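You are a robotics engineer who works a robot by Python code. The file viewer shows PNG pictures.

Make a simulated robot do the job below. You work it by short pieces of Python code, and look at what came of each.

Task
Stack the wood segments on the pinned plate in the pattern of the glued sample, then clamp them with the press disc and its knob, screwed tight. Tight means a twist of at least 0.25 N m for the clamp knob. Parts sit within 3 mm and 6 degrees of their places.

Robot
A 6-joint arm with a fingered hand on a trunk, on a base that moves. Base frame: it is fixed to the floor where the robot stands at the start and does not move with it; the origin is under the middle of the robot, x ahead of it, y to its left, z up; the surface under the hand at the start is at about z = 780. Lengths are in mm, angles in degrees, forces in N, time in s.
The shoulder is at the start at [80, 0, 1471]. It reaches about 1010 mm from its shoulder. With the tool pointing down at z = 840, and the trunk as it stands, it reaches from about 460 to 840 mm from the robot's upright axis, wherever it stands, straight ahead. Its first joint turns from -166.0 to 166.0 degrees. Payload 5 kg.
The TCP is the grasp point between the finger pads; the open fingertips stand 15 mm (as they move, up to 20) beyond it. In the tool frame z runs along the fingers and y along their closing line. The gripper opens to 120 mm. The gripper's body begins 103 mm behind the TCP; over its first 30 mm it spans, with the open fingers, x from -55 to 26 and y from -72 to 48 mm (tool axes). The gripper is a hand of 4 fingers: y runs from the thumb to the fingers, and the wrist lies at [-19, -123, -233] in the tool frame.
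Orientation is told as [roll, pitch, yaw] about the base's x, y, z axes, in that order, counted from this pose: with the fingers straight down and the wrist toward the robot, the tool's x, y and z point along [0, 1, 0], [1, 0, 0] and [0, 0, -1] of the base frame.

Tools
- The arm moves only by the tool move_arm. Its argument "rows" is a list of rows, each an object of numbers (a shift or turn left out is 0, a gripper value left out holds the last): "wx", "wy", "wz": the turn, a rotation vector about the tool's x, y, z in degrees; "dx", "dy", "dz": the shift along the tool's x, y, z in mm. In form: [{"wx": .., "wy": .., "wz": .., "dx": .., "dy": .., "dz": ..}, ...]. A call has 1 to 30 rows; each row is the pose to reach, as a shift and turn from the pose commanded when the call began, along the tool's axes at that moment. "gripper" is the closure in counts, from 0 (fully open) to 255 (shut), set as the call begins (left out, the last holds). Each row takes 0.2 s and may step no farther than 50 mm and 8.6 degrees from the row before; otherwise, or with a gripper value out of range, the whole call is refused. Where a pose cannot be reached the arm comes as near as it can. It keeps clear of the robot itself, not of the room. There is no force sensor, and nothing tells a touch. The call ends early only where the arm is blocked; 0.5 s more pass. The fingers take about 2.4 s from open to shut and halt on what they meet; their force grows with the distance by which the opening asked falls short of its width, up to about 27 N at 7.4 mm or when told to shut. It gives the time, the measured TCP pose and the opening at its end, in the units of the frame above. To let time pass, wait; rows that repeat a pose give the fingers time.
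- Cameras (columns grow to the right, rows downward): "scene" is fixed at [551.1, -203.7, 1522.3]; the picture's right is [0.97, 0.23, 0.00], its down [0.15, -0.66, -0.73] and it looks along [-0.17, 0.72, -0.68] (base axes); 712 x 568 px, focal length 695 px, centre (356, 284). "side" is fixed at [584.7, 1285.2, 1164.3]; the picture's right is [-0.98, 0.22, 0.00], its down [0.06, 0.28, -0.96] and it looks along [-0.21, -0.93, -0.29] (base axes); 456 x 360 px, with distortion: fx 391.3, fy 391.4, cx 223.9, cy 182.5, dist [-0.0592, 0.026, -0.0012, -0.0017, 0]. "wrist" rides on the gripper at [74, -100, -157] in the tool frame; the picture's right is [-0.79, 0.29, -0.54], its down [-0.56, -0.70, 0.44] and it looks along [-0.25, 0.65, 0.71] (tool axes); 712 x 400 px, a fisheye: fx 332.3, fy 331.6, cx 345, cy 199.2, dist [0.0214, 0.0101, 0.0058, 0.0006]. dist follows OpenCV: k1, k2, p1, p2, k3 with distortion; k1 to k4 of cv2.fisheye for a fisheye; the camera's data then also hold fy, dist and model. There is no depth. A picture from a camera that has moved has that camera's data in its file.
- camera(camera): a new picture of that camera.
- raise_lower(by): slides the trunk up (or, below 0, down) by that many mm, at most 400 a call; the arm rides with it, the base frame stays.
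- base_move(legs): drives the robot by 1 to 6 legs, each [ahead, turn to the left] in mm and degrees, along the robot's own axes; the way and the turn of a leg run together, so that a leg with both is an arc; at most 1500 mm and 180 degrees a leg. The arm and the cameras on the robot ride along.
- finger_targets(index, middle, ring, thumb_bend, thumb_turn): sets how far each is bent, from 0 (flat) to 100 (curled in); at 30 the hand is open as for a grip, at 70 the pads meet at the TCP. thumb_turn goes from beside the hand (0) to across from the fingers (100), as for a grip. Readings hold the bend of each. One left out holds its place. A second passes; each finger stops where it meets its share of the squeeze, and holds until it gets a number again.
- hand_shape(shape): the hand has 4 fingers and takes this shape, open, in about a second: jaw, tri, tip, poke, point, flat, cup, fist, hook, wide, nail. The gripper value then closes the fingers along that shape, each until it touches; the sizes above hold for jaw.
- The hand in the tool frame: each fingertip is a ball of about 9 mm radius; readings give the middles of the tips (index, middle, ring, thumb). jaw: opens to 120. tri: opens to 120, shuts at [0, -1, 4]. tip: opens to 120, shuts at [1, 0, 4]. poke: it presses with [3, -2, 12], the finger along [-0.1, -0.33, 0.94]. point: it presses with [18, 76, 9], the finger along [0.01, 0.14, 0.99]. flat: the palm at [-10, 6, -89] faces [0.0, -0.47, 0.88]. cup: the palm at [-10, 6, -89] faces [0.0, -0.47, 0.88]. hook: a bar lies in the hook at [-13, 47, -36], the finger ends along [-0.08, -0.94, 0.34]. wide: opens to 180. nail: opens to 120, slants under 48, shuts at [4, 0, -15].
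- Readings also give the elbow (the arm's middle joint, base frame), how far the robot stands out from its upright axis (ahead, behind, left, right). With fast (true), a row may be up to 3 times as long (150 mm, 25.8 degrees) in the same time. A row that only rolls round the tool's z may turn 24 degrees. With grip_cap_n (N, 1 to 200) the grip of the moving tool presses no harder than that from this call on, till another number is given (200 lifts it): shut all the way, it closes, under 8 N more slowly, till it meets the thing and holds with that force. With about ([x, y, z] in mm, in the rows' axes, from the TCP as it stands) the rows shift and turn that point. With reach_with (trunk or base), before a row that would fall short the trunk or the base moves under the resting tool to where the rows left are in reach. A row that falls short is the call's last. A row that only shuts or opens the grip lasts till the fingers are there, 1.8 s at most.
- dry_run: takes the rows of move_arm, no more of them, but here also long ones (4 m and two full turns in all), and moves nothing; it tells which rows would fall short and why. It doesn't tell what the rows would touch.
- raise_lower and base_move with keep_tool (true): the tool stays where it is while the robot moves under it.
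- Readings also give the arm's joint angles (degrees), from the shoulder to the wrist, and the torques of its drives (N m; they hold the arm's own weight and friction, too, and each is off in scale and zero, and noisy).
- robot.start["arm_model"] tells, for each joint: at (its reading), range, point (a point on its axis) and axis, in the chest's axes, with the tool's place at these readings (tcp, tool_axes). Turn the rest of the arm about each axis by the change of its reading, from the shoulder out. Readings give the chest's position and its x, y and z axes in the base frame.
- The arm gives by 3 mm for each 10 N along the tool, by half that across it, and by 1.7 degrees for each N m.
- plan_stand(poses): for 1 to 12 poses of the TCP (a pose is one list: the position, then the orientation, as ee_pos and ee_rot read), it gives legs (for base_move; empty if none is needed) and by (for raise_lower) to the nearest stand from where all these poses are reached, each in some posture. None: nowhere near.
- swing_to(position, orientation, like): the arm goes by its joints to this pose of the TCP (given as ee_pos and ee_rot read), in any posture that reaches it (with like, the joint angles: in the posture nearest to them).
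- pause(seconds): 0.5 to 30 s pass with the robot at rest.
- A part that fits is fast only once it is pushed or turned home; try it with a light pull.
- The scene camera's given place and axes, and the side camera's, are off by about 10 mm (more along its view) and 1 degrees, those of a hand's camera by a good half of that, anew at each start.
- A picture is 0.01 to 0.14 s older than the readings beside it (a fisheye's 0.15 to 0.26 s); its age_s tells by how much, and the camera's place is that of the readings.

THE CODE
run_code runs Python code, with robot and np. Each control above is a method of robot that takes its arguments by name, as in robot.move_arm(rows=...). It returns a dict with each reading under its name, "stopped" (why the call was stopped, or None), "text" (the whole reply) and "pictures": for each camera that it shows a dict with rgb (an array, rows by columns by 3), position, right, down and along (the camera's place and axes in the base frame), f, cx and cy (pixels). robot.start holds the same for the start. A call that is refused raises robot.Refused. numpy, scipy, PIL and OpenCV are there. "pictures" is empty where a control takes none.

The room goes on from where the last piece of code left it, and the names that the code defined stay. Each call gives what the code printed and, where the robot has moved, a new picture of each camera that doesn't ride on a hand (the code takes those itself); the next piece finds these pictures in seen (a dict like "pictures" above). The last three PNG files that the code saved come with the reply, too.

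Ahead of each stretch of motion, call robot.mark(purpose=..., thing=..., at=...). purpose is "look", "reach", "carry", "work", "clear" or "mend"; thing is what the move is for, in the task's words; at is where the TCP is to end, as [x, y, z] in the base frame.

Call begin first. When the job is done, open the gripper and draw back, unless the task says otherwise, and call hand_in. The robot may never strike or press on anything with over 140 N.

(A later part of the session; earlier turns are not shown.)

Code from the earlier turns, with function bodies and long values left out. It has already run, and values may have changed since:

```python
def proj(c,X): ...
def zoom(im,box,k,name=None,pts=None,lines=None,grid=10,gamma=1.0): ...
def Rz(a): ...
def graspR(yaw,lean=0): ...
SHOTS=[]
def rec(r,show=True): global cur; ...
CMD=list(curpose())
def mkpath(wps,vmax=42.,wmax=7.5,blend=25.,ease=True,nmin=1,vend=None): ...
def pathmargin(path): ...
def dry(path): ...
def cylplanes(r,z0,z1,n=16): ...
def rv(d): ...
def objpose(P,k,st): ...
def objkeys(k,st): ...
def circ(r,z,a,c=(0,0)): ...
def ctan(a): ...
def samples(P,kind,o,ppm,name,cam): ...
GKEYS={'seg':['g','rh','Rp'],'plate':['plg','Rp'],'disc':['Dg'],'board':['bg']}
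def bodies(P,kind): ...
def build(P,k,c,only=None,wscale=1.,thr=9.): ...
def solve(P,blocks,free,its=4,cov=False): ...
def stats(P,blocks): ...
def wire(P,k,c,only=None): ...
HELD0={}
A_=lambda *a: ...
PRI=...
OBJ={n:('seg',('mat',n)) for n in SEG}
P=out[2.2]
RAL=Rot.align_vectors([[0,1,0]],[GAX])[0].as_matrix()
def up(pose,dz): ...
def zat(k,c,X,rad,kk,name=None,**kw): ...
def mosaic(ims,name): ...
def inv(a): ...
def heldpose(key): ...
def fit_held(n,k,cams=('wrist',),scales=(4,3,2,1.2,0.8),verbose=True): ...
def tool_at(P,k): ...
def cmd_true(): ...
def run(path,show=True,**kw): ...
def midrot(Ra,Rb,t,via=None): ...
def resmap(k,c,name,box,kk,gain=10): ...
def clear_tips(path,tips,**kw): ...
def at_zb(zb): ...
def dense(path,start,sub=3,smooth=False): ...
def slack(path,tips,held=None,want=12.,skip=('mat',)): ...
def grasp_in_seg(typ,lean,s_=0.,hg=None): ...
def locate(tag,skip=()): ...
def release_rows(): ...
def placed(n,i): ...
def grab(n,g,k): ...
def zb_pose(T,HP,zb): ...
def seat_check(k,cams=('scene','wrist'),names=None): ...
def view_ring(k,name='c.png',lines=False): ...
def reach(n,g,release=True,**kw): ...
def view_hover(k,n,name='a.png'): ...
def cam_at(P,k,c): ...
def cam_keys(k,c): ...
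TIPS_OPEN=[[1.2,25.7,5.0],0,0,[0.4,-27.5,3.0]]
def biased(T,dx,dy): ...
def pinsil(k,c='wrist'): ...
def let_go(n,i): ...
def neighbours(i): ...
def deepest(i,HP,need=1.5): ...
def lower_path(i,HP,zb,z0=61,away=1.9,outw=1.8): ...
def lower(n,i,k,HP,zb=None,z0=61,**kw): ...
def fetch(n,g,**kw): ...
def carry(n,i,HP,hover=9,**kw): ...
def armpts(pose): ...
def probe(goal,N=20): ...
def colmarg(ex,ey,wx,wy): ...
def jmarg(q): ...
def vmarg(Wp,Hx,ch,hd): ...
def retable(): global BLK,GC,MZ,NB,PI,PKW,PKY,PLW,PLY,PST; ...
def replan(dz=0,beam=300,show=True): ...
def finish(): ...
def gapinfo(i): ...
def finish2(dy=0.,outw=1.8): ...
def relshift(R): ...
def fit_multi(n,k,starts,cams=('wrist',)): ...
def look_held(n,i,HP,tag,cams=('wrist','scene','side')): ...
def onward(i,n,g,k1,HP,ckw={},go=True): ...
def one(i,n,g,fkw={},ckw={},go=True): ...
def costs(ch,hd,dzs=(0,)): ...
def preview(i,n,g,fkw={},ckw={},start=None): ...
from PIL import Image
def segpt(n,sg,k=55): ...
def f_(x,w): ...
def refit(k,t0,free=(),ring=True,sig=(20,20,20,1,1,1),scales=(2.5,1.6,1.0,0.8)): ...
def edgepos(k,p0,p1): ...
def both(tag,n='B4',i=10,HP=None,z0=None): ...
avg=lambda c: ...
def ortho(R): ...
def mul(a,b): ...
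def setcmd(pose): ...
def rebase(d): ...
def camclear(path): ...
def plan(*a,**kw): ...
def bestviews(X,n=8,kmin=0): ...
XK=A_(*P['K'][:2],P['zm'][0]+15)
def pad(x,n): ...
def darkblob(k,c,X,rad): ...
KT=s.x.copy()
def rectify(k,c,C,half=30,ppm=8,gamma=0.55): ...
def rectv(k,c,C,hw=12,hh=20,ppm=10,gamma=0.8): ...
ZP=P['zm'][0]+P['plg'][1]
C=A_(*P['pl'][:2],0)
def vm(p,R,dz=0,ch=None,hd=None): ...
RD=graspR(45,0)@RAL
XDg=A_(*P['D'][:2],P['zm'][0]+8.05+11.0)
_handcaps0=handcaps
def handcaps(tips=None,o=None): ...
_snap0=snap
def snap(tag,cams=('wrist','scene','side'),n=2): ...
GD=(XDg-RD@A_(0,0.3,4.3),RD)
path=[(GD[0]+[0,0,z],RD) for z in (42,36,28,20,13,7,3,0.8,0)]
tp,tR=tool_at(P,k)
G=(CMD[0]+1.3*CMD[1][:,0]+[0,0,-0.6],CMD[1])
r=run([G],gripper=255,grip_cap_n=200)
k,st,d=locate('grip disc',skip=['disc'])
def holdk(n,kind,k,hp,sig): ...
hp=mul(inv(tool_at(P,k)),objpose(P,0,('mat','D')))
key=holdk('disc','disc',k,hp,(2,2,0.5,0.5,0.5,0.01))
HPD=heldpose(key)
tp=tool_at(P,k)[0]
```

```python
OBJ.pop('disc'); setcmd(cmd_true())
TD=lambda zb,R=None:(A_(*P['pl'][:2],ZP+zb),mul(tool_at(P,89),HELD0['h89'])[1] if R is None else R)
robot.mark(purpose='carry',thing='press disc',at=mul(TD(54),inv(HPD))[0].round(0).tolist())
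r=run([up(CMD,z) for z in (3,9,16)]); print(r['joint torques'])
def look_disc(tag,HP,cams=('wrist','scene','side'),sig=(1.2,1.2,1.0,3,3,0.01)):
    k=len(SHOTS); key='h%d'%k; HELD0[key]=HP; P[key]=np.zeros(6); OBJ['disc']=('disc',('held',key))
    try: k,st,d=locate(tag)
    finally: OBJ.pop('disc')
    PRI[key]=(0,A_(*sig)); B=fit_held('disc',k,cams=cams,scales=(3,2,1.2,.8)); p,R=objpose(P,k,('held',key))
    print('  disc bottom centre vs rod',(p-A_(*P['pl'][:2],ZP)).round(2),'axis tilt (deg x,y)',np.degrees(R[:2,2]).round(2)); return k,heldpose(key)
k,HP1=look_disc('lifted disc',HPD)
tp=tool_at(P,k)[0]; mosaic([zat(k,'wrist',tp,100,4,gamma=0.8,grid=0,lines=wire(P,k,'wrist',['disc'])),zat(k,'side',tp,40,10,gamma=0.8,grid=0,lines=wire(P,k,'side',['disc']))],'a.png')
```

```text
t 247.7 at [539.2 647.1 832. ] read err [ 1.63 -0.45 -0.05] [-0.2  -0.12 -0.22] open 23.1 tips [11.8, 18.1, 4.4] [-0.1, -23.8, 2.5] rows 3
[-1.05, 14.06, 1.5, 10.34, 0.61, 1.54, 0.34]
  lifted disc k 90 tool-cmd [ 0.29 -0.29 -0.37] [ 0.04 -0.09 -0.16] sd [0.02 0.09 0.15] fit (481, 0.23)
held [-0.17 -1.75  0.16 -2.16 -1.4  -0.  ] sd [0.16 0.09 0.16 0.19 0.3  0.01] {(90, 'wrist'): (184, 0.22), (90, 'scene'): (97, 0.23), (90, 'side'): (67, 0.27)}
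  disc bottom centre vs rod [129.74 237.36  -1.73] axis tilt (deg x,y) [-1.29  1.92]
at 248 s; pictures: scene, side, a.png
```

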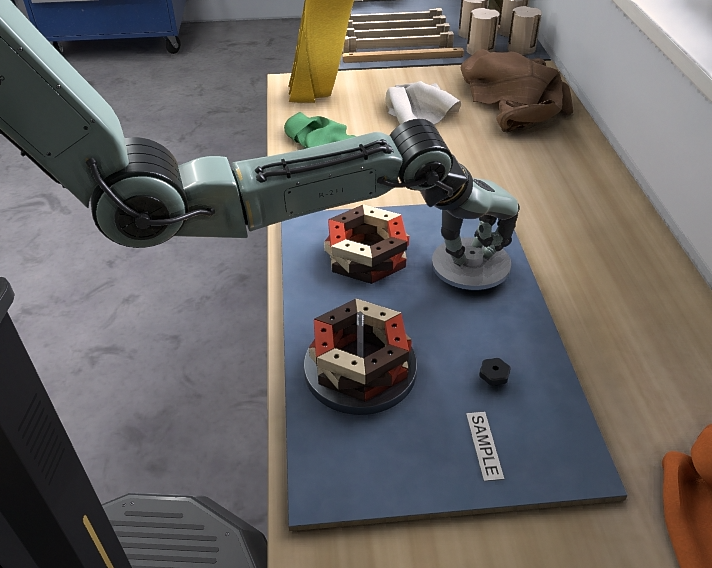

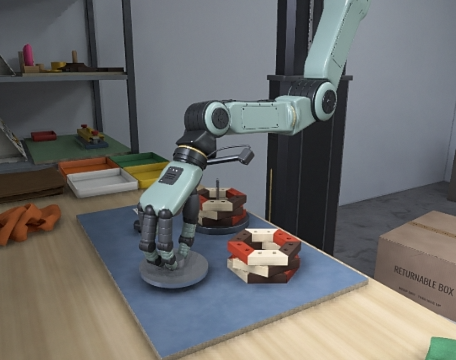

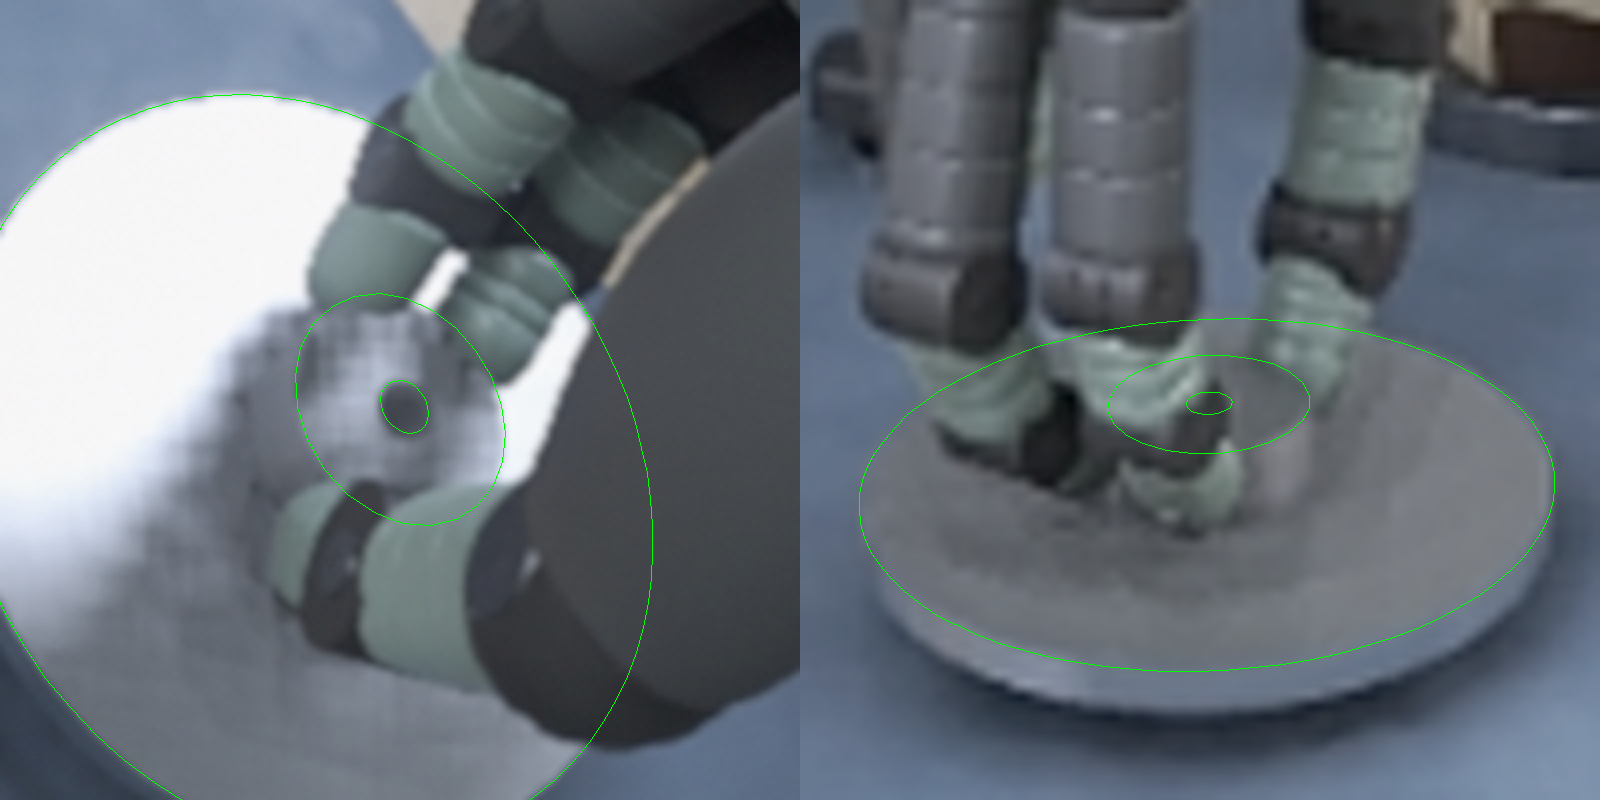

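```python
def level(Rt,HP):
    a=(Rt@HP[1])[:,2]; w=np.cross(a,[0,0,1.]); return ortho(rv(np.degrees(w))@Rt)
def overrod(Rt,HP,zb,off=(0,0)):
    R=level(level(Rt,HP),HP); return (A_(P['pl'][0]+off[0],P['pl'][1]+off[1],ZP+zb)-R@HP[0],R)
setcmd(cmd_true()); HOV=overrod(CMD[1],HP1,94+7)
a_=np.linspace(0,2*np.pi,60,endpoint=False); XS=np.vstack([circ(r_,0,a_) for r_ in (62.4,55,48,41,34,27,20,13,7)])@HP1[1].T+HP1[0]
d_=(CMD[0]-HOV[0])*[1,1,0]; d_/=np.linalg.norm(d_)
w=[up(CMD,25),(HOV[0]+d_*115+[0,0,9],HOV[1]),up(HOV,10),HOV]
path=mkpath(w,vmax=36,blend=35); print(len(path),slack(path,cur['fingertips'],XS),pathmargin(path).min(),camclear(path),dry(path)[:30])
print(np.array([p for p,R in path]).round(0))
```

```text
11 (3.3, 'held-rod', 8, 15.3) 23.479191256956355 (141, 'rod') every row is in reach
fingerti
[[539. 647. 846.]
 [532. 633. 866.]
 [517. 606. 883.]
 [502. 578. 900.]
 [487. 551. 918.]
 [472. 523. 934.]
 [456. 493. 943.]
 [439. 462. 944.]
 [422. 431. 944.]
 [411. 411. 944.]
 [410. 409. 934.]]
at 248 s; pictures: scene, side
```

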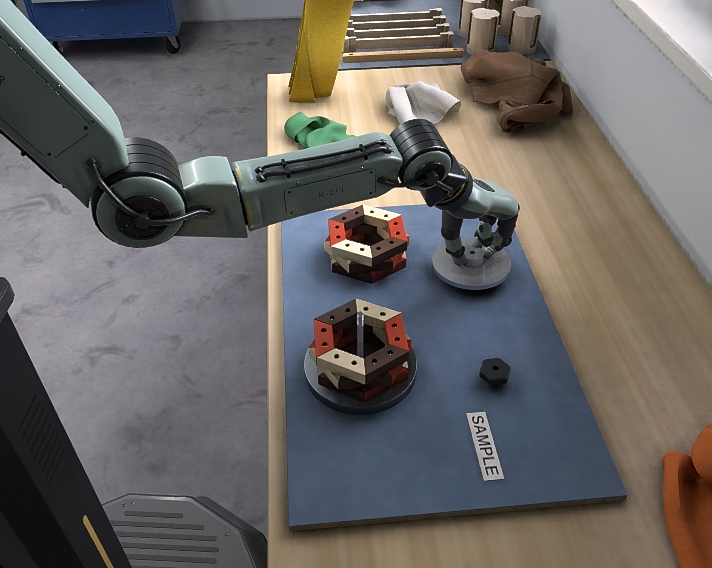

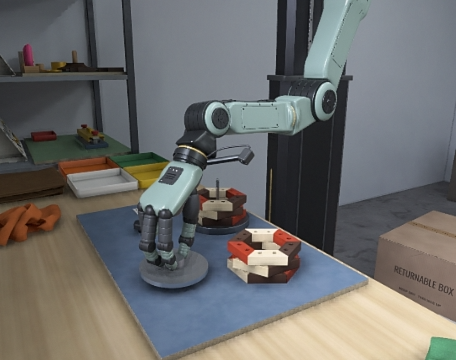

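```python
robot.mark(purpose='carry',thing='press disc',at=(HOV[0]-[0,0,47]).round(0).tolist())
run(path); rec(robot.pause(seconds=0.5),False)
k,HP2=look_disc('disc over rod',HP1)
tp=tool_at(P,k)[0]; mosaic([zat(k,'wrist',tp,130,3,gamma=0.8,grid=0,lines=wire(P,k,'wrist',['disc'])),zat(k,'side',tp-[0,0,45],39,10,gamma=0.8,grid=0,lines=wire(P,k,'side',['disc'])+[proj(cam_at(P,k,'side'),np.array([C+[0,0,ZP+50],C+[0,0,ZP+125]]))])],'a.png')
```

```text
t 250.3 at [410.2 408.7 934.4] read err [-1.05  1.4   0.66] [-0.07  0.11 -0.13] open 23.1 tips [11.0, 18.1, 4.9] [-0.1, -23.8, 2.5] rows 11
  disc over rod k 91 tool-cmd [-0.34  1.03  0.  ] [-0.06  0.08 -0.14] sd [0.18 0.16 0.25] fit (974, 0.2)
held [ 0.02 -0.97  0.08  0.26  0.22 -0.  ] sd [0.14 0.11 0.17 0.17 0.26 0.01] {(91, 'wrist'): (182, 0.31), (91, 'scene'): (121, 0.22), (91, 'side'): (47, 0.49)}
  disc bottom centre vs rod [ -0.35   0.03 101.08] axis tilt (deg x,y) [ 0.3 -0.2]
at 251 s; pictures: scene, side, a.png
```

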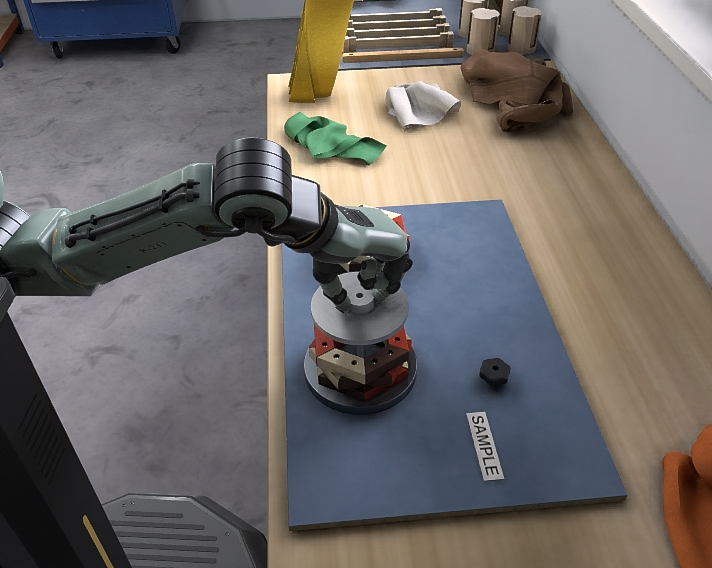

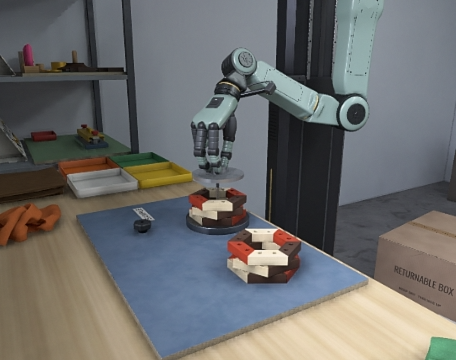

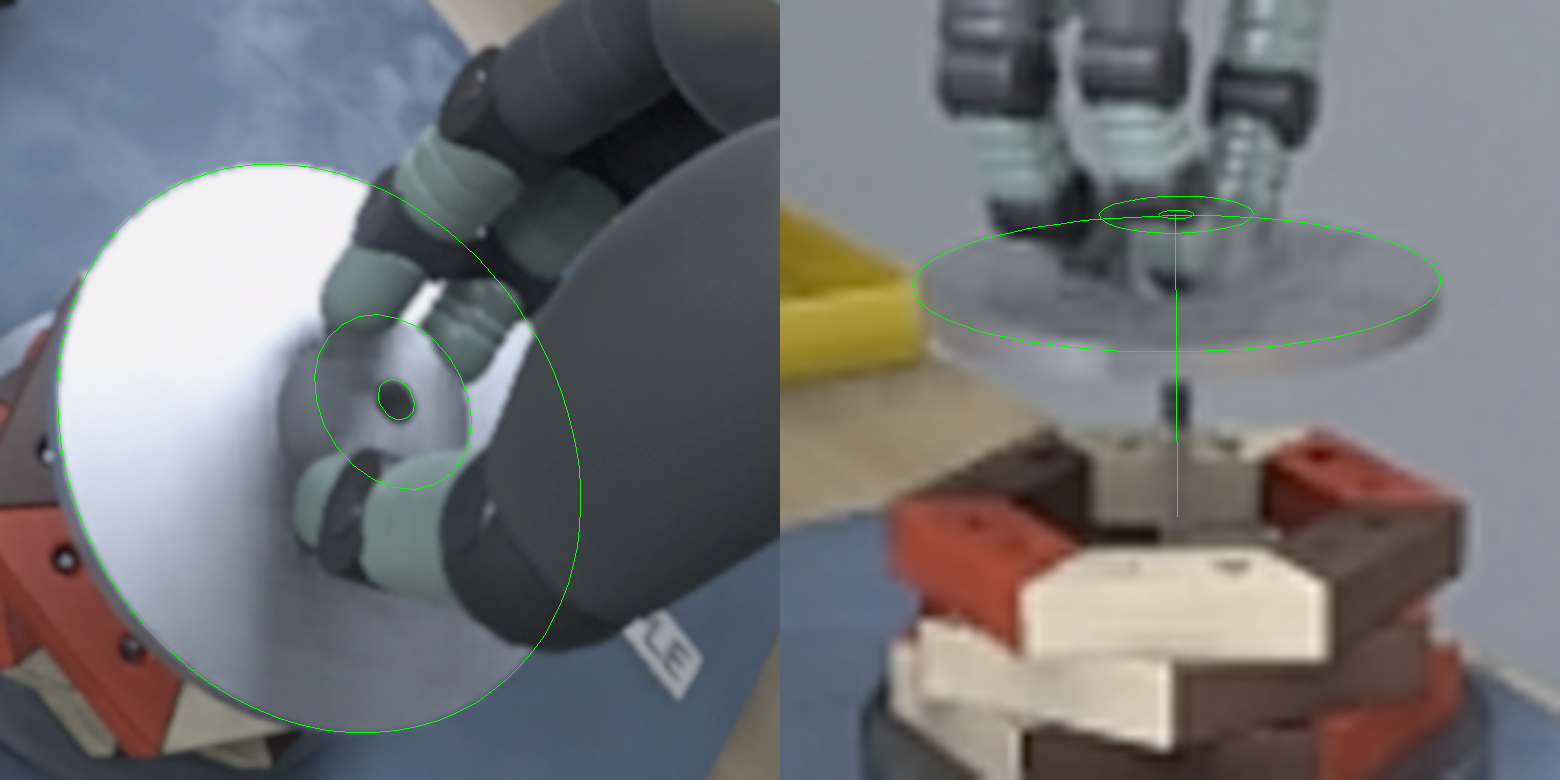

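```python
setcmd(tool_at(P,k)); path=[overrod(CMD[1],HP2,z) for z in (98,95,93,91,88.5)]
robot.mark(purpose='carry',thing='press disc',at=overrod(CMD[1],HP2,54)[0].round(0).tolist())
r=run(path); print(r['joint torques'])
k,HP3=look_disc('disc entering',HP2)
tp=tool_at(P,k)[0]; mosaic([zat(k,'wrist',tp,130,3,gamma=0.8,grid=0,lines=wire(P,k,'wrist',['disc'])),zat(k,'side',tp-[0,0,45],39,10,gamma=0.8,grid=0,lines=wire(P,k,'side',['disc']))],'a.png')
```

```text
t 252.2 at [410.1 409.8 921.9] read err [ 1.66 -1.68 -0.86] [-0.25 -0.22 -0.02] open 23.1 tips [11.0, 18.1, 4.9] [-0.1, -23.8, 2.5] rows 5
[-1.47, 6.15, 1.41, 9.78, 0.9, 1.35, 0.41]
  disc entering k 92 tool-cmd [ 0.98 -0.79 -0.31] [-0.17 -0.2   0.02] sd [0.16 0.15 0.23] fit (975, 0.2)
held [-0.02  0.22 -0.22  0.61  0.23 -0.  ] sd [0.14 0.1  0.17 0.17 0.26 0.01] {(92, 'wrist'): (191, 0.32), (92, 'scene'): (116, 0.29), (92, 'side'): (44, 0.33)}
  disc bottom centre vs rod [ 1.05 -0.65 87.98] axis tilt (deg x,y) [ 0.04 -0.44]
at 252 s; pictures: scene, side, a.png
```

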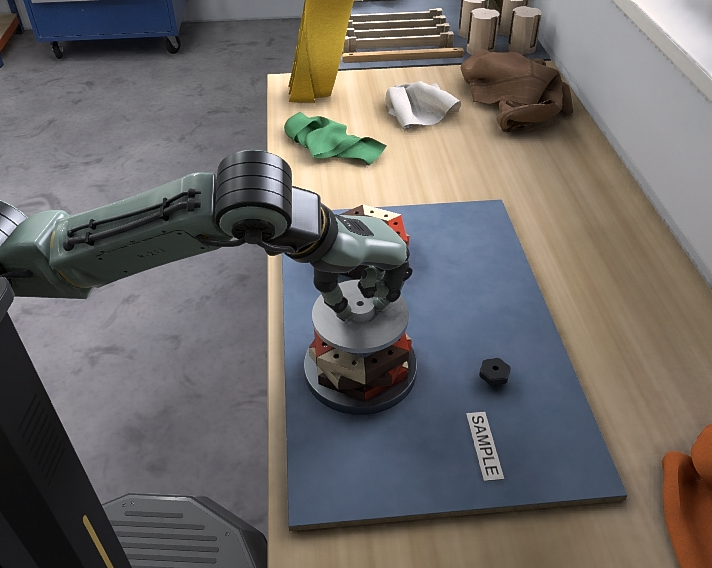

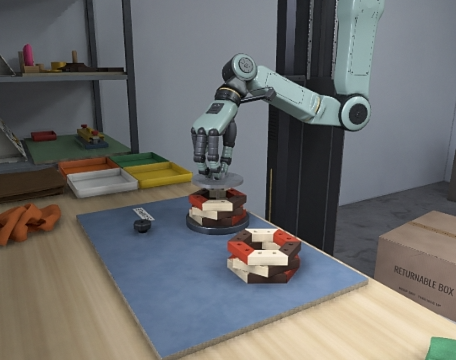

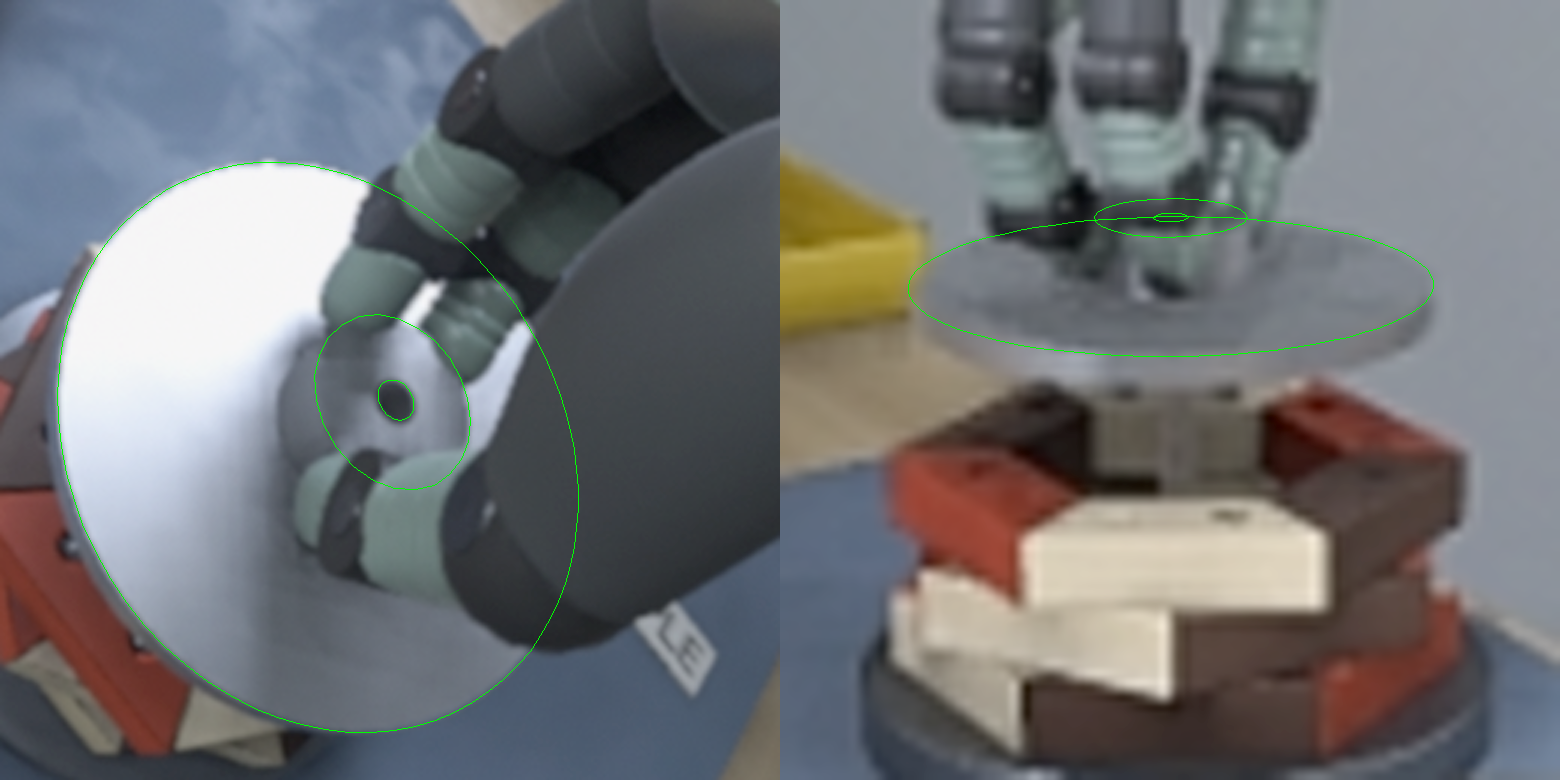

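```python
setcmd(tool_at(P,k)); path=[overrod(CMD[1],HP3,z,(-0.0,0.0)) for z in (84,77,70,63,58,55,54)]
robot.mark(purpose='carry',thing='press disc',at=path[-1][0].round(0).tolist())
r=run(path); print(r['joint torques'])
k,HP4=look_disc('disc down',HP3)
tp=tool_at(P,k)[0]; mosaic([zat(k,'wrist',tp,130,3,gamma=0.8,grid=0,lines=wire(P,k,'wrist',['disc'])),zat(k,'side',tp-[0,0,25],39,10,gamma=0.8,grid=0,lines=wire(P,k,'side',['disc']))],'a.png')
```

```text
t 253.8 at [410.1 409.8 887.6] read err [0.44 0.18 0.64] [ 0.36  0.01 -0.04] open 22.7 tips [11.0, 18.1, 4.9] [-0.6, -24.5, 3.0] rows 7
[-1.18, 4.69, 1.3, 9.58, 1.27, 1.3, 0.42]
  disc down k 93 tool-cmd [-0.39  0.77  1.67] [ 0.38  0.03 -0.03] sd [0.13 0.13 0.2 ] fit (1055, 0.21)
held [ 0.56 -0.03 -0.73 -0.18 -0.47 -0.  ] sd [0.14 0.1  0.17 0.18 0.27 0.01] {(93, 'wrist'): (170, 0.18), (93, 'scene'): (98, 0.24), (93, 'side'): (40, 0.37)}
  disc bottom centre vs rod [ 0.15  0.9  54.92] axis tilt (deg x,y) [-0.44 -0.19]
at 254 s; pictures: scene, side, a.png
```

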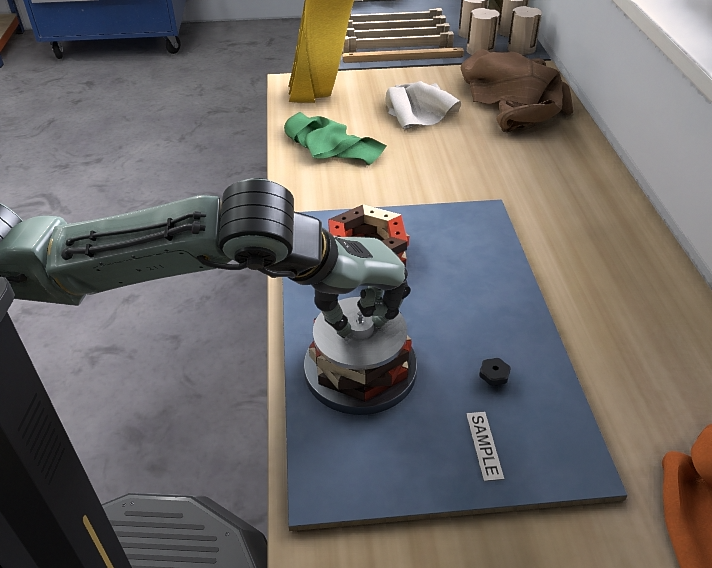

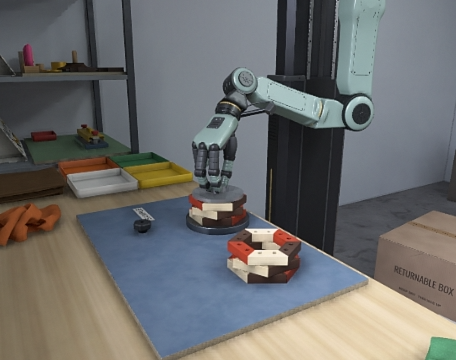

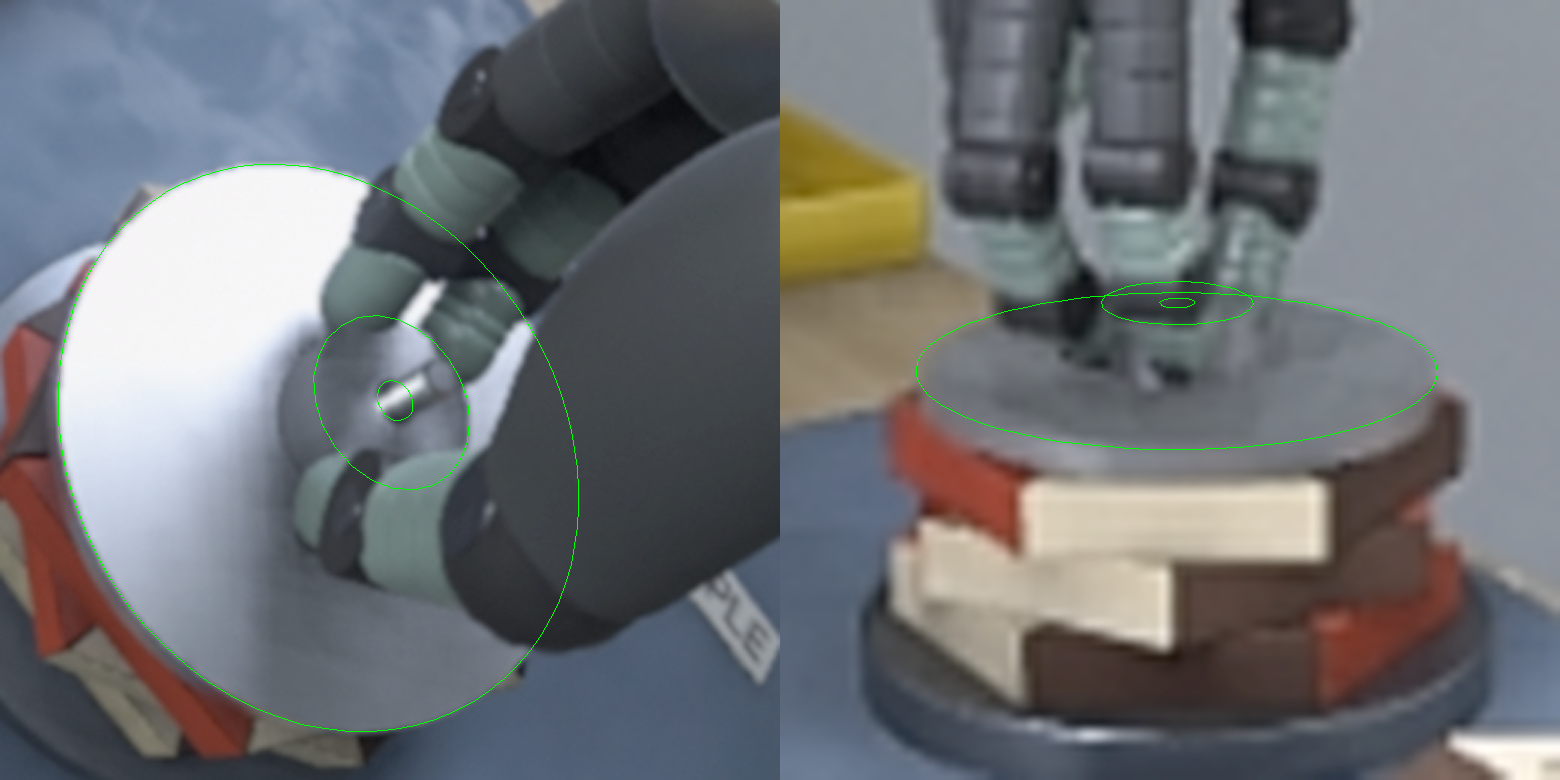

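```python
from scipy.spatial import ConvexHull
P['Kg']=A_(18.5,7.,10.,24.,10.,1.8,3.6); PRI['Kg']=(P['Kg'].copy(),A_(1,2,2,1,1.5,.7,.6))
def kring(g,u,inset,z):
    """u: 0..6 round the rounded hexagon; flats face 0,60,.. degrees"""
    j=np.floor(u).astype(int); t=u-j; rho=g[1]; rc=(g[0]-rho)/np.cos(np.pi/6)
    c0=rc*np.c_[np.cos(np.radians(60*j-30)),np.sin(np.radians(60*j-30))]; c1=rc*np.c_[np.cos(np.radians(60*j+30)),np.sin(np.radians(60*j+30))]
    s=np.clip(t/0.6,0,1)[:,None]; an=np.radians(60*j+60*np.clip((t-0.6)/0.4,0,1))
    return np.c_[c0*(1-s)+c1*s+(rho-inset)[:,None]*np.c_[np.cos(an),np.sin(an)],z]
def kpts(g,u,w):
    ins=A_(g[5],0.3*g[5],0,0,g[5]*0.5)[w]; z=A_(g[3],g[3]-0.3*g[5],g[3]-g[5],g[2]+0.5*g[5],g[2])[w]; return kring(g,u,ins,z)
_samples0=samples; _bodies0=bodies; _wire0=wire
def khull(g,o):
    u=np.tile(np.arange(120)/20.,5); w=np.repeat(np.arange(5),120); X=kpts(g,u,w); v=A_(0,0,17)-o; v/=np.linalg.norm(v); e1=np.cross(v,[0,0,1.]); e1/=np.linalg.norm(e1); e2=np.cross(v,e1)
    D=X-o; q=np.c_[D@e1,D@e2]/(D@v)[:,None]*np.linalg.norm(o); h=ConvexHull(q).vertices; return u[h],w[h],X[h],q[h]
def samples(P,kind,o,ppm,name,cam):
    if kind!='knb': return _samples0(P,kind,o,ppm,name,cam)
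    g=P['Kg']; u,w,X,q=khull(g,o); L=np.linalg.norm(np.roll(q,-1,0)-q,axis=1); S=np.r_[0,np.cumsum(L)]; s=np.arange(0,S[-1],2/ppm); i=np.searchsorted(S,s,'right')-1; j=(i+1)%len(u); F=((s-S[i])/L[i])[:,None]
    out=[(lambda P:kpts(P['Kg'],u[i],w[i])*(1-F)+kpts(P['Kg'],u[j],w[j])*F,X[j]-X[i],np.full(len(i),1.6),1.8)]
    if o[2]>24 and (o[2]-24)/np.linalg.norm(o)*ppm*7>2.5:
        a=np.arange(12)*np.pi/6; out.append((lambda P:circ(P['Kg'][6],P['Kg'][3],a),ctan(a),np.full(12,1.0),1.5))
    ao=np.arctan2(o[1],o[0]); n=max(4,int(25*ppm/2)); ab=ao+np.linspace(-1.3,1.3,n); out.append((lambda P:circ(P['Kg'][4],0,ab),ctan(ab),np.full(n,3.),1.5))
    z=np.tile(np.arange(1,9,2/ppm),2); sg=np.repeat([-1,1],len(z)//2); out.append((lambda P:np.c_[P['Kg'][4]*np.cos(ao+sg*np.pi/2),P['Kg'][4]*np.sin(ao+sg*np.pi/2),z],np.tile([0,0,1.],(len(z),1)),np.full(len(z),1.5),1.5))
    return out
def bodies(P,kind):
    if kind!='knb': return _bodies0(P,kind)
    g=P['Kg']; return [cylplanes(g[0]-2.2,g[2]+1,g[3]-0.3,6)]
GKEYS['knb']=['Kg']
def kwire(k,c):
    cam=cam_at(P,k,c); p,R=objpose(P,k,SHOTS[k]['objs']['knob'][1]); g=P['Kg']; X=khull(g,R.T@(cam['p']-p))[2]; a=np.linspace(0,2*np.pi,25)
    return [proj(cam,x@R.T+p) for x in (np.vstack([X,X[:1]]),circ(g[6],g[3],a),circ(g[4],0,a))]
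P['K']=A_(KT[0],KT[1],53.); PRI.pop('K',None)
kk=[73,71,54,70,29,32,53,59,31,52]
for S in SHOTS:
    if 'objs' in S and 'knob' in S['objs']: S['objs']['knob']=('knb',('mat','K'))
for ws in (2,1.5,1,1):
    B=sum([build(P,k_,'wrist',only=['knob'],wscale=ws,thr=4) for k_ in kk],[])+sum([build(P,k_,c,only=['knob'],wscale=min(ws,1),thr=4) for k_ in (85,93) for c in ('scene','side')],[]); sd=solve(P,B,['K','Kg'],3)
print(P['K'],P['Kg'],sd,stats(P,B))
ims=[pad(zat(k_,'wrist',XK,40,5,gamma=0.55,grid=0,lines=kwire(k_,'wrist')),400) for k_ in (73,71,54,29,53,32)]+[pad(zat(93,c,XK,20,10,gamma=0.55,grid=0,lines=kwire(93,c)),400) for c in ('scene','side')]
Image.fromarray(np.vstack([np.hstack(ims[:4]),np.hstack(ims[4:])])).save('a.png')
```

```text
[592.42 427.52  51.66] [19.08  6.73 10.37 23.91 10.84  2.7   4.14] {'K': array([0.08, 0.05, 0.6 ]), 'Kg': array([0.08, 0.74, 0.21, 0.12, 0.32, 0.24, 0.07])} {(73, 'wrist'): (110, 0.28), (71, 'wrist'): (105, 0.38), (54, 'wrist'): (87, 0.16), (70, 'wrist'): (101, 0.3), (29, 'wrist'): (72, 0.19), (32, 'wrist'): (76, 0.2), (53, 'wrist'): (83, 0.15), (59, 'wrist'): (85, 0.17), (31, 'wrist'): (82, 0.16), (52, 'wrist'): (87, 0.17), (85, 'scene'): (56, 0.13), (85, 'side'): (32, 0.19), (93, 'scene'): (56, 0.13), (93, 'side'): (32, 0.18)}
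at 254 s; pictures: a.png
```

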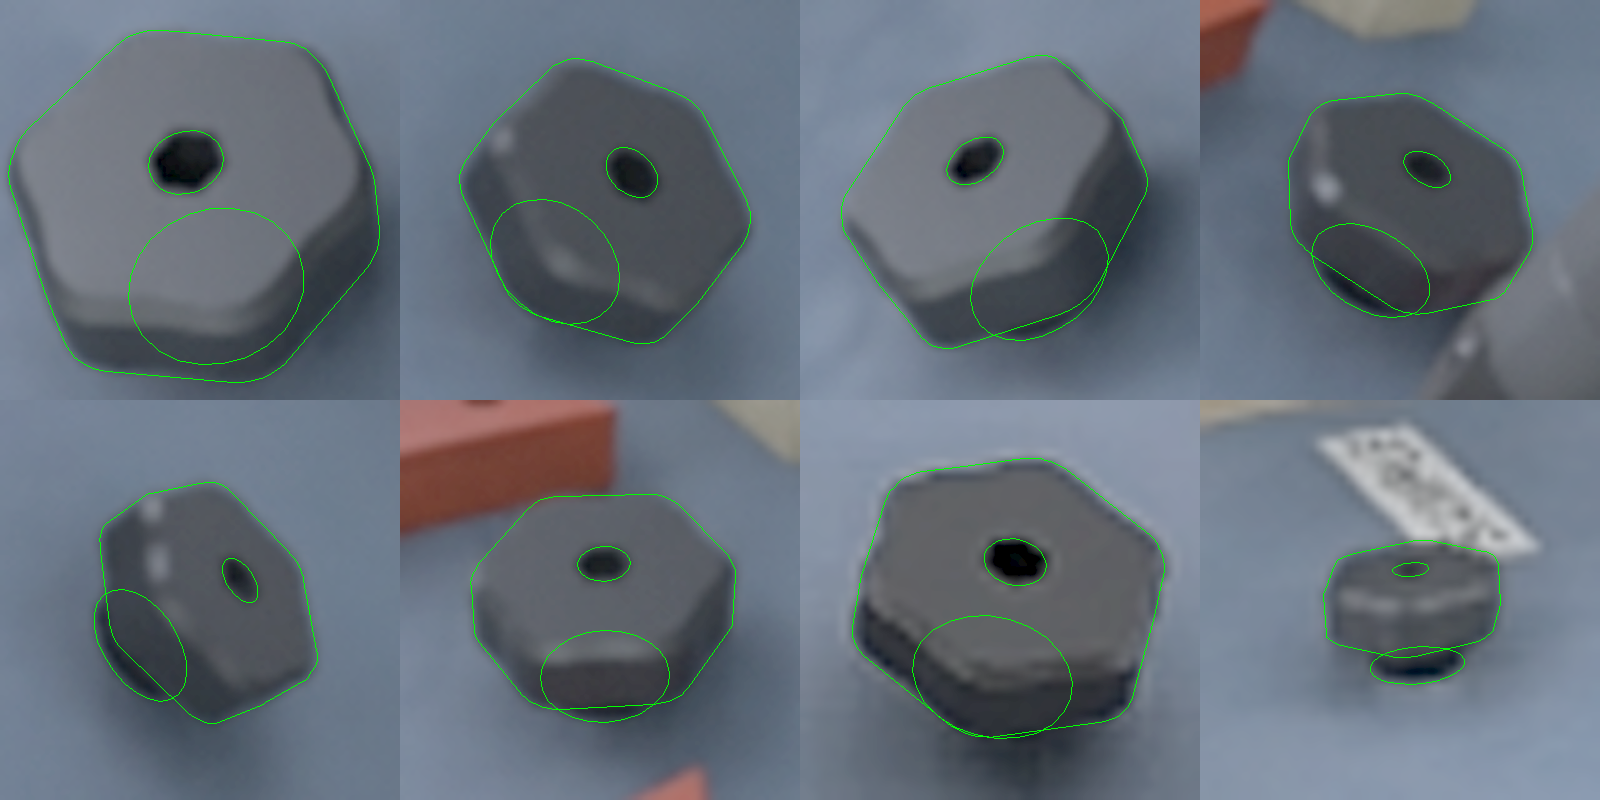

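```python
_objpose0=objpose; _objkeys0=objkeys
def objpose(P,k,st):
    if st[0]=='fix': d=P[st[1]]; return A_(*P['pl'][:2],ZP)+d[:3],rv([d[3],d[4],0])@Rz(d[5])
    return _objpose0(P,k,st)
def objkeys(k,st): return [st[1],'pl'] if st[0]=='fix' else _objkeys0(k,st)
_snap1=snap
def snap(tag,cams=('wrist','scene','side'),n=2):
    k=_snap1(tag,cams,n); o=SHOTS[k]['objs']
    if 'knob' in o: o['knob']=('knb',o['knob'][1])
    return k
robot.mark(purpose='clear',thing='press disc',at=CMD[0].round(0).tolist())
r=run([up(CMD,-0.5),up(CMD,-0.5),up(CMD,2)],gripper=152)
P['Df']=A_(0,0,54,0,0,0); PRI['Df']=(P['Df'].copy(),A_(1.5,1.5,2,2,2,0.01)); OBJ['disc']=('disc',('fix','Df'))
setcmd(cmd_true()); TIPS3=r['fingertips']
RK=graspR(P['K'][2],0)@rv([-1.4,0,0]); XKg=A_(*P['K'][:2],P['zm'][0]+16.5); GK=(XKg-RK@A_(-0.3,-0.4,4.1),RK); print(GK[0])
path=plan(GK,TIPS3,zas=(35,50,65),zbs=(25,40,55,70),rbs=(1,),ras=(0,),bows=(0,))
last=path[-1]; prev=path[-2]; path=path[:-1]+[((last[0]*0.72+prev[0]*0.28),midrot(prev[1],last[1],0.72)),last]
d=dry(path); assert d.startswith('every row'),d
robot.mark(purpose='reach',thing='clamp knob',at=GK[0].round(0).tolist())
r=run(path); print(r['fingertips'])
k,st,d=locate('around knob'); tp,tR=tool_at(P,k); print('knob in tool',tR.T@(XKg-tp))
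for ws in (1.5,.9):
    B=sum([build(P,k,c,only=['disc'],wscale=ws,thr=4) for c in ('scene','side','wrist')],[]); sd=solve(P,B,['Df'],3)
print('disc',P['Df'],sd['Df'],stats(P,B))
mosaic([zat(k,'wrist',tp,80,5,gamma=0.6,grid=0,lines=kwire(k,'wrist')),zat(k,'side',tp,30,13,gamma=0.7,grid=0,lines=kwire(k,'side'))],'a.png'); view_ring(k)
```

```text
t 255.8 at [410.1 409.8 889.6] read err [-0.46  1.98  0.84] [ 0.36  0.01 -0.04] open 50.4 tips [11.5, 33.1, 4.8] [0.4, -35.5, 3.0] rows 3
[592.37 427.94 814.26]
  plan (50, 55, (0, 1), 0) slack (0.9, 'knob', 9, 4.6) joint margin 20 rows 10
  wrist/camera clearance (64, 'rod')
t 258.2 at [592.4 427.9 814.3] read err [1.63 1.26 0.44] [-0.06 -0.08  0.03] open 50.2 tips [11.5, 33.1, 4.8] [0.4, -35.5, 3.0] rows 11
[[11.5, 33.1, 4.8], [-10.8, 34.0, 5.2], [-33.1, -9.2, -66.4], [0.4, -35.5, 3.0]]
  around knob k 94 tool-cmd [1.05 0.28 2.27] [-0.04 -0.01 -0.05] sd [0.08 0.14 0.22] fit (229, 0.15)
knob in tool [ 0.36 -1.32  6.34]
disc [-0.09  0.58 53.6  -0.03 -0.31  0.  ] [0.47 0.64 0.4  0.59 0.62 0.01] {(94, 'scene'): (52, 0.09), (94, 'side'): (62, 0.15)}
at 258 s; pictures: scene, side, a.png, c.png
```

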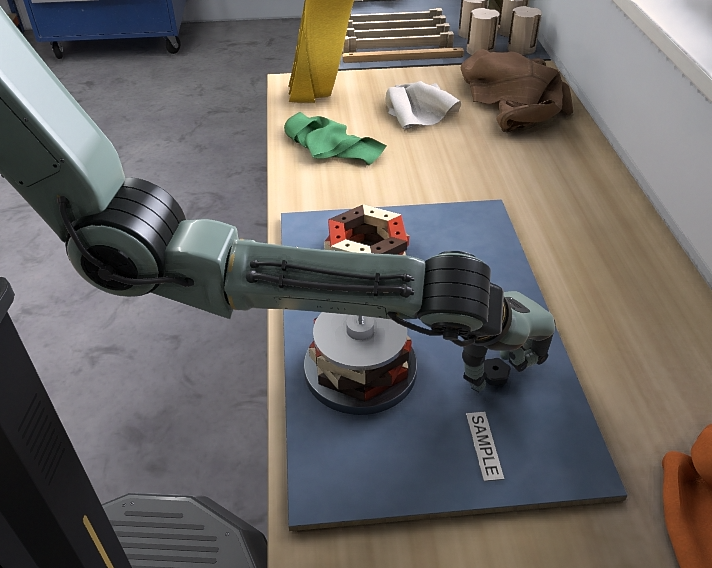

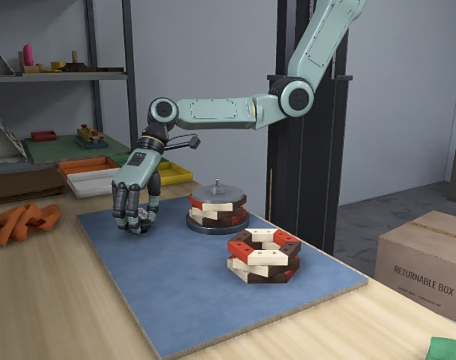

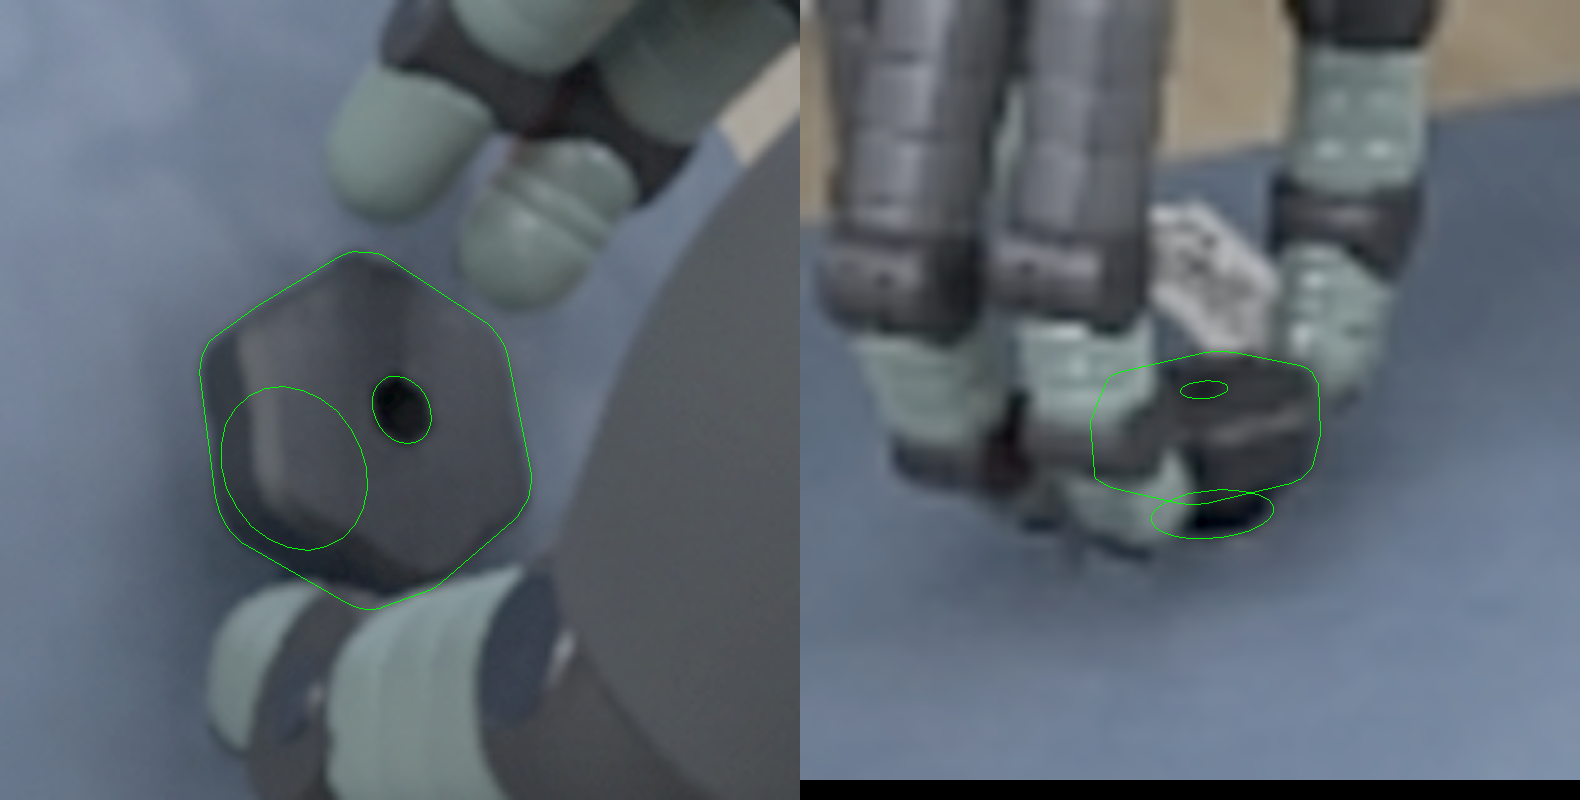

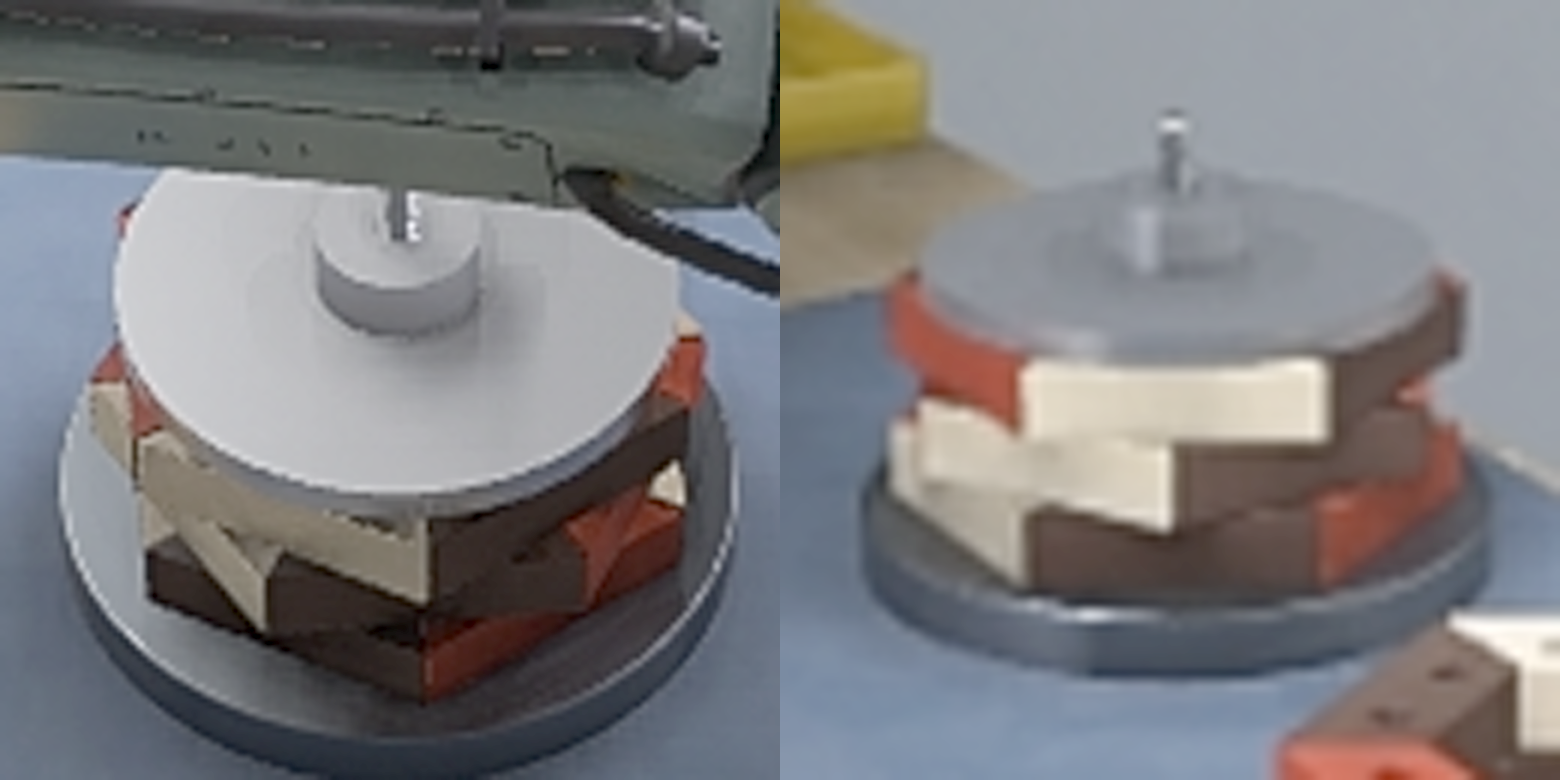

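```python
G=(CMD[0]-0.6*CMD[1][:,1]+[0,0,-0.6],CMD[1])
robot.mark(purpose='reach',thing='clamp knob',at=G[0].round(0).tolist())
r=run([G,G],gripper=255,grip_cap_n=12); print(r['fingertips'],r['joint torques'])
k,st,d=locate('grip knob',skip=['knob'])
hp=mul(inv(tool_at(P,k)),objpose(P,0,('mat','K'))); key=holdk('knob','knb',k,hp,(2,2,0.5,0.5,0.5,4))
B=fit_held('knob',k,cams=('wrist','scene','side'),scales=(3,2,1.2,.8)); HPK=heldpose(key); print(HPK[0])
tp=tool_at(P,k)[0]; mosaic([zat(k,'wrist',tp,80,5,gamma=0.6,grid=0,lines=kwire(k,'wrist')),zat(k,'side',tp,30,13,gamma=0.7,grid=0,lines=kwire(k,'side'))],'a.png')
sv=(CMD[0].copy(),CMD[1].copy())
ys=np.arange(45,181,15); ys2=np.arange(45,-181,-15)
for dz in (0,100,112):
    for zb in (94,78):
        for Y in (ys,ys2):
            pp=[]
            for y in Y:
                R=Rz(y-P['K'][2])@sv[1]; pp.append((A_(*P['pl'][:2],ZP+zb-dz)-R@HPK[0],R))
            print(dz,zb,Y[0],Y[-1],pathmargin(pp).round(0))
```

```text
t 259.7 at [592.  427.5 813.6] read err [ 0.4   0.83 -1.35] [ 0.02 -0.14  0.03] open 36.8 tips [10.7, 25.6, 4.0] [0.1, -28.5, 2.6] rows 2
[[10.7, 25.6, 4.0], [-10.6, 24.8, 4.0], [-32.8, -8.7, -70.5], [0.1, -28.5, 2.6]] [-1.24, 11.98, 1.35, 8.61, 1.11, 0.79, 0.35]
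  grip knob k 95 tool-cmd [ 0.47  0.25 -0.59] [-0.02 -0.11 -0.08] sd [0.08 0.26 0.3 ] fit (151, 0.14)
held [ 0.32  1.16  0.09  0.11  0.2  -2.51] sd [0.3  0.23 0.29 0.47 0.47 1.49] {(95, 'wrist'): (81, 0.27), (95, 'scene'): (27, 0.21), (95, 'side'): (16, 0.2)}
[ 1.12 -0.36 19.31]
0 94 45 180 [ 26.  22.  14.   6.  -1.  -8. -14. -19. -24. -27.]
0 94 45 -180 [ 26.  23.  21.  21.  23.  20.  11.   2.  -6. -13. -20. -25. -28. -29. -29. -27.]
0 78 45 180 [ 26.  24.  16.   8.   1.  -6. -12. -17. -22. -25.]
0 78 45 -180 [ 26.  25.  23.  23.  23.  23.  13.   4.  -4. -11. -18. -22. -25. -27. -27. -25.]
100 94 45 180 [ 27.  25.  23.  19.  11.   5.  -1.  -5.  -9. -11.]
100 94 45 -180 [ 27.  26.  24.  22.  21.  24.  24.  15.   6.  -1.  -6. -10. -12. -13. -13. -11.]
100 78 45 180 [27. 25. 23. 21. 13.  7.  2. -3. -6. -8.]
100 78 45 -180 [ 27.  26.  24.  22.  21.  24.  26.  17.   9.   2.  -4.  -7.  -9. -10. -10.  -8.]
112 94 45 180 [27. 25. 23. 20. 13.  6.  1. -3. -7. -9.]
112 94 45 -180 [ 27.  26.  24.  22.  21.  24.  26.  16.   8.   1.  -4.  -8. -10. -11. -10.  -9.]
112 78 45 180 [27. 25. 23. 21. 15.  9.  3. -1. -4. -6.]
112 78 45 -180 [27. 26. 24. 22. 21. 24. 28. 18. 10.  3. -2. -5. -7. -8. -7. -6.]
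at 260 s; pictures: scene, side, a.png
```

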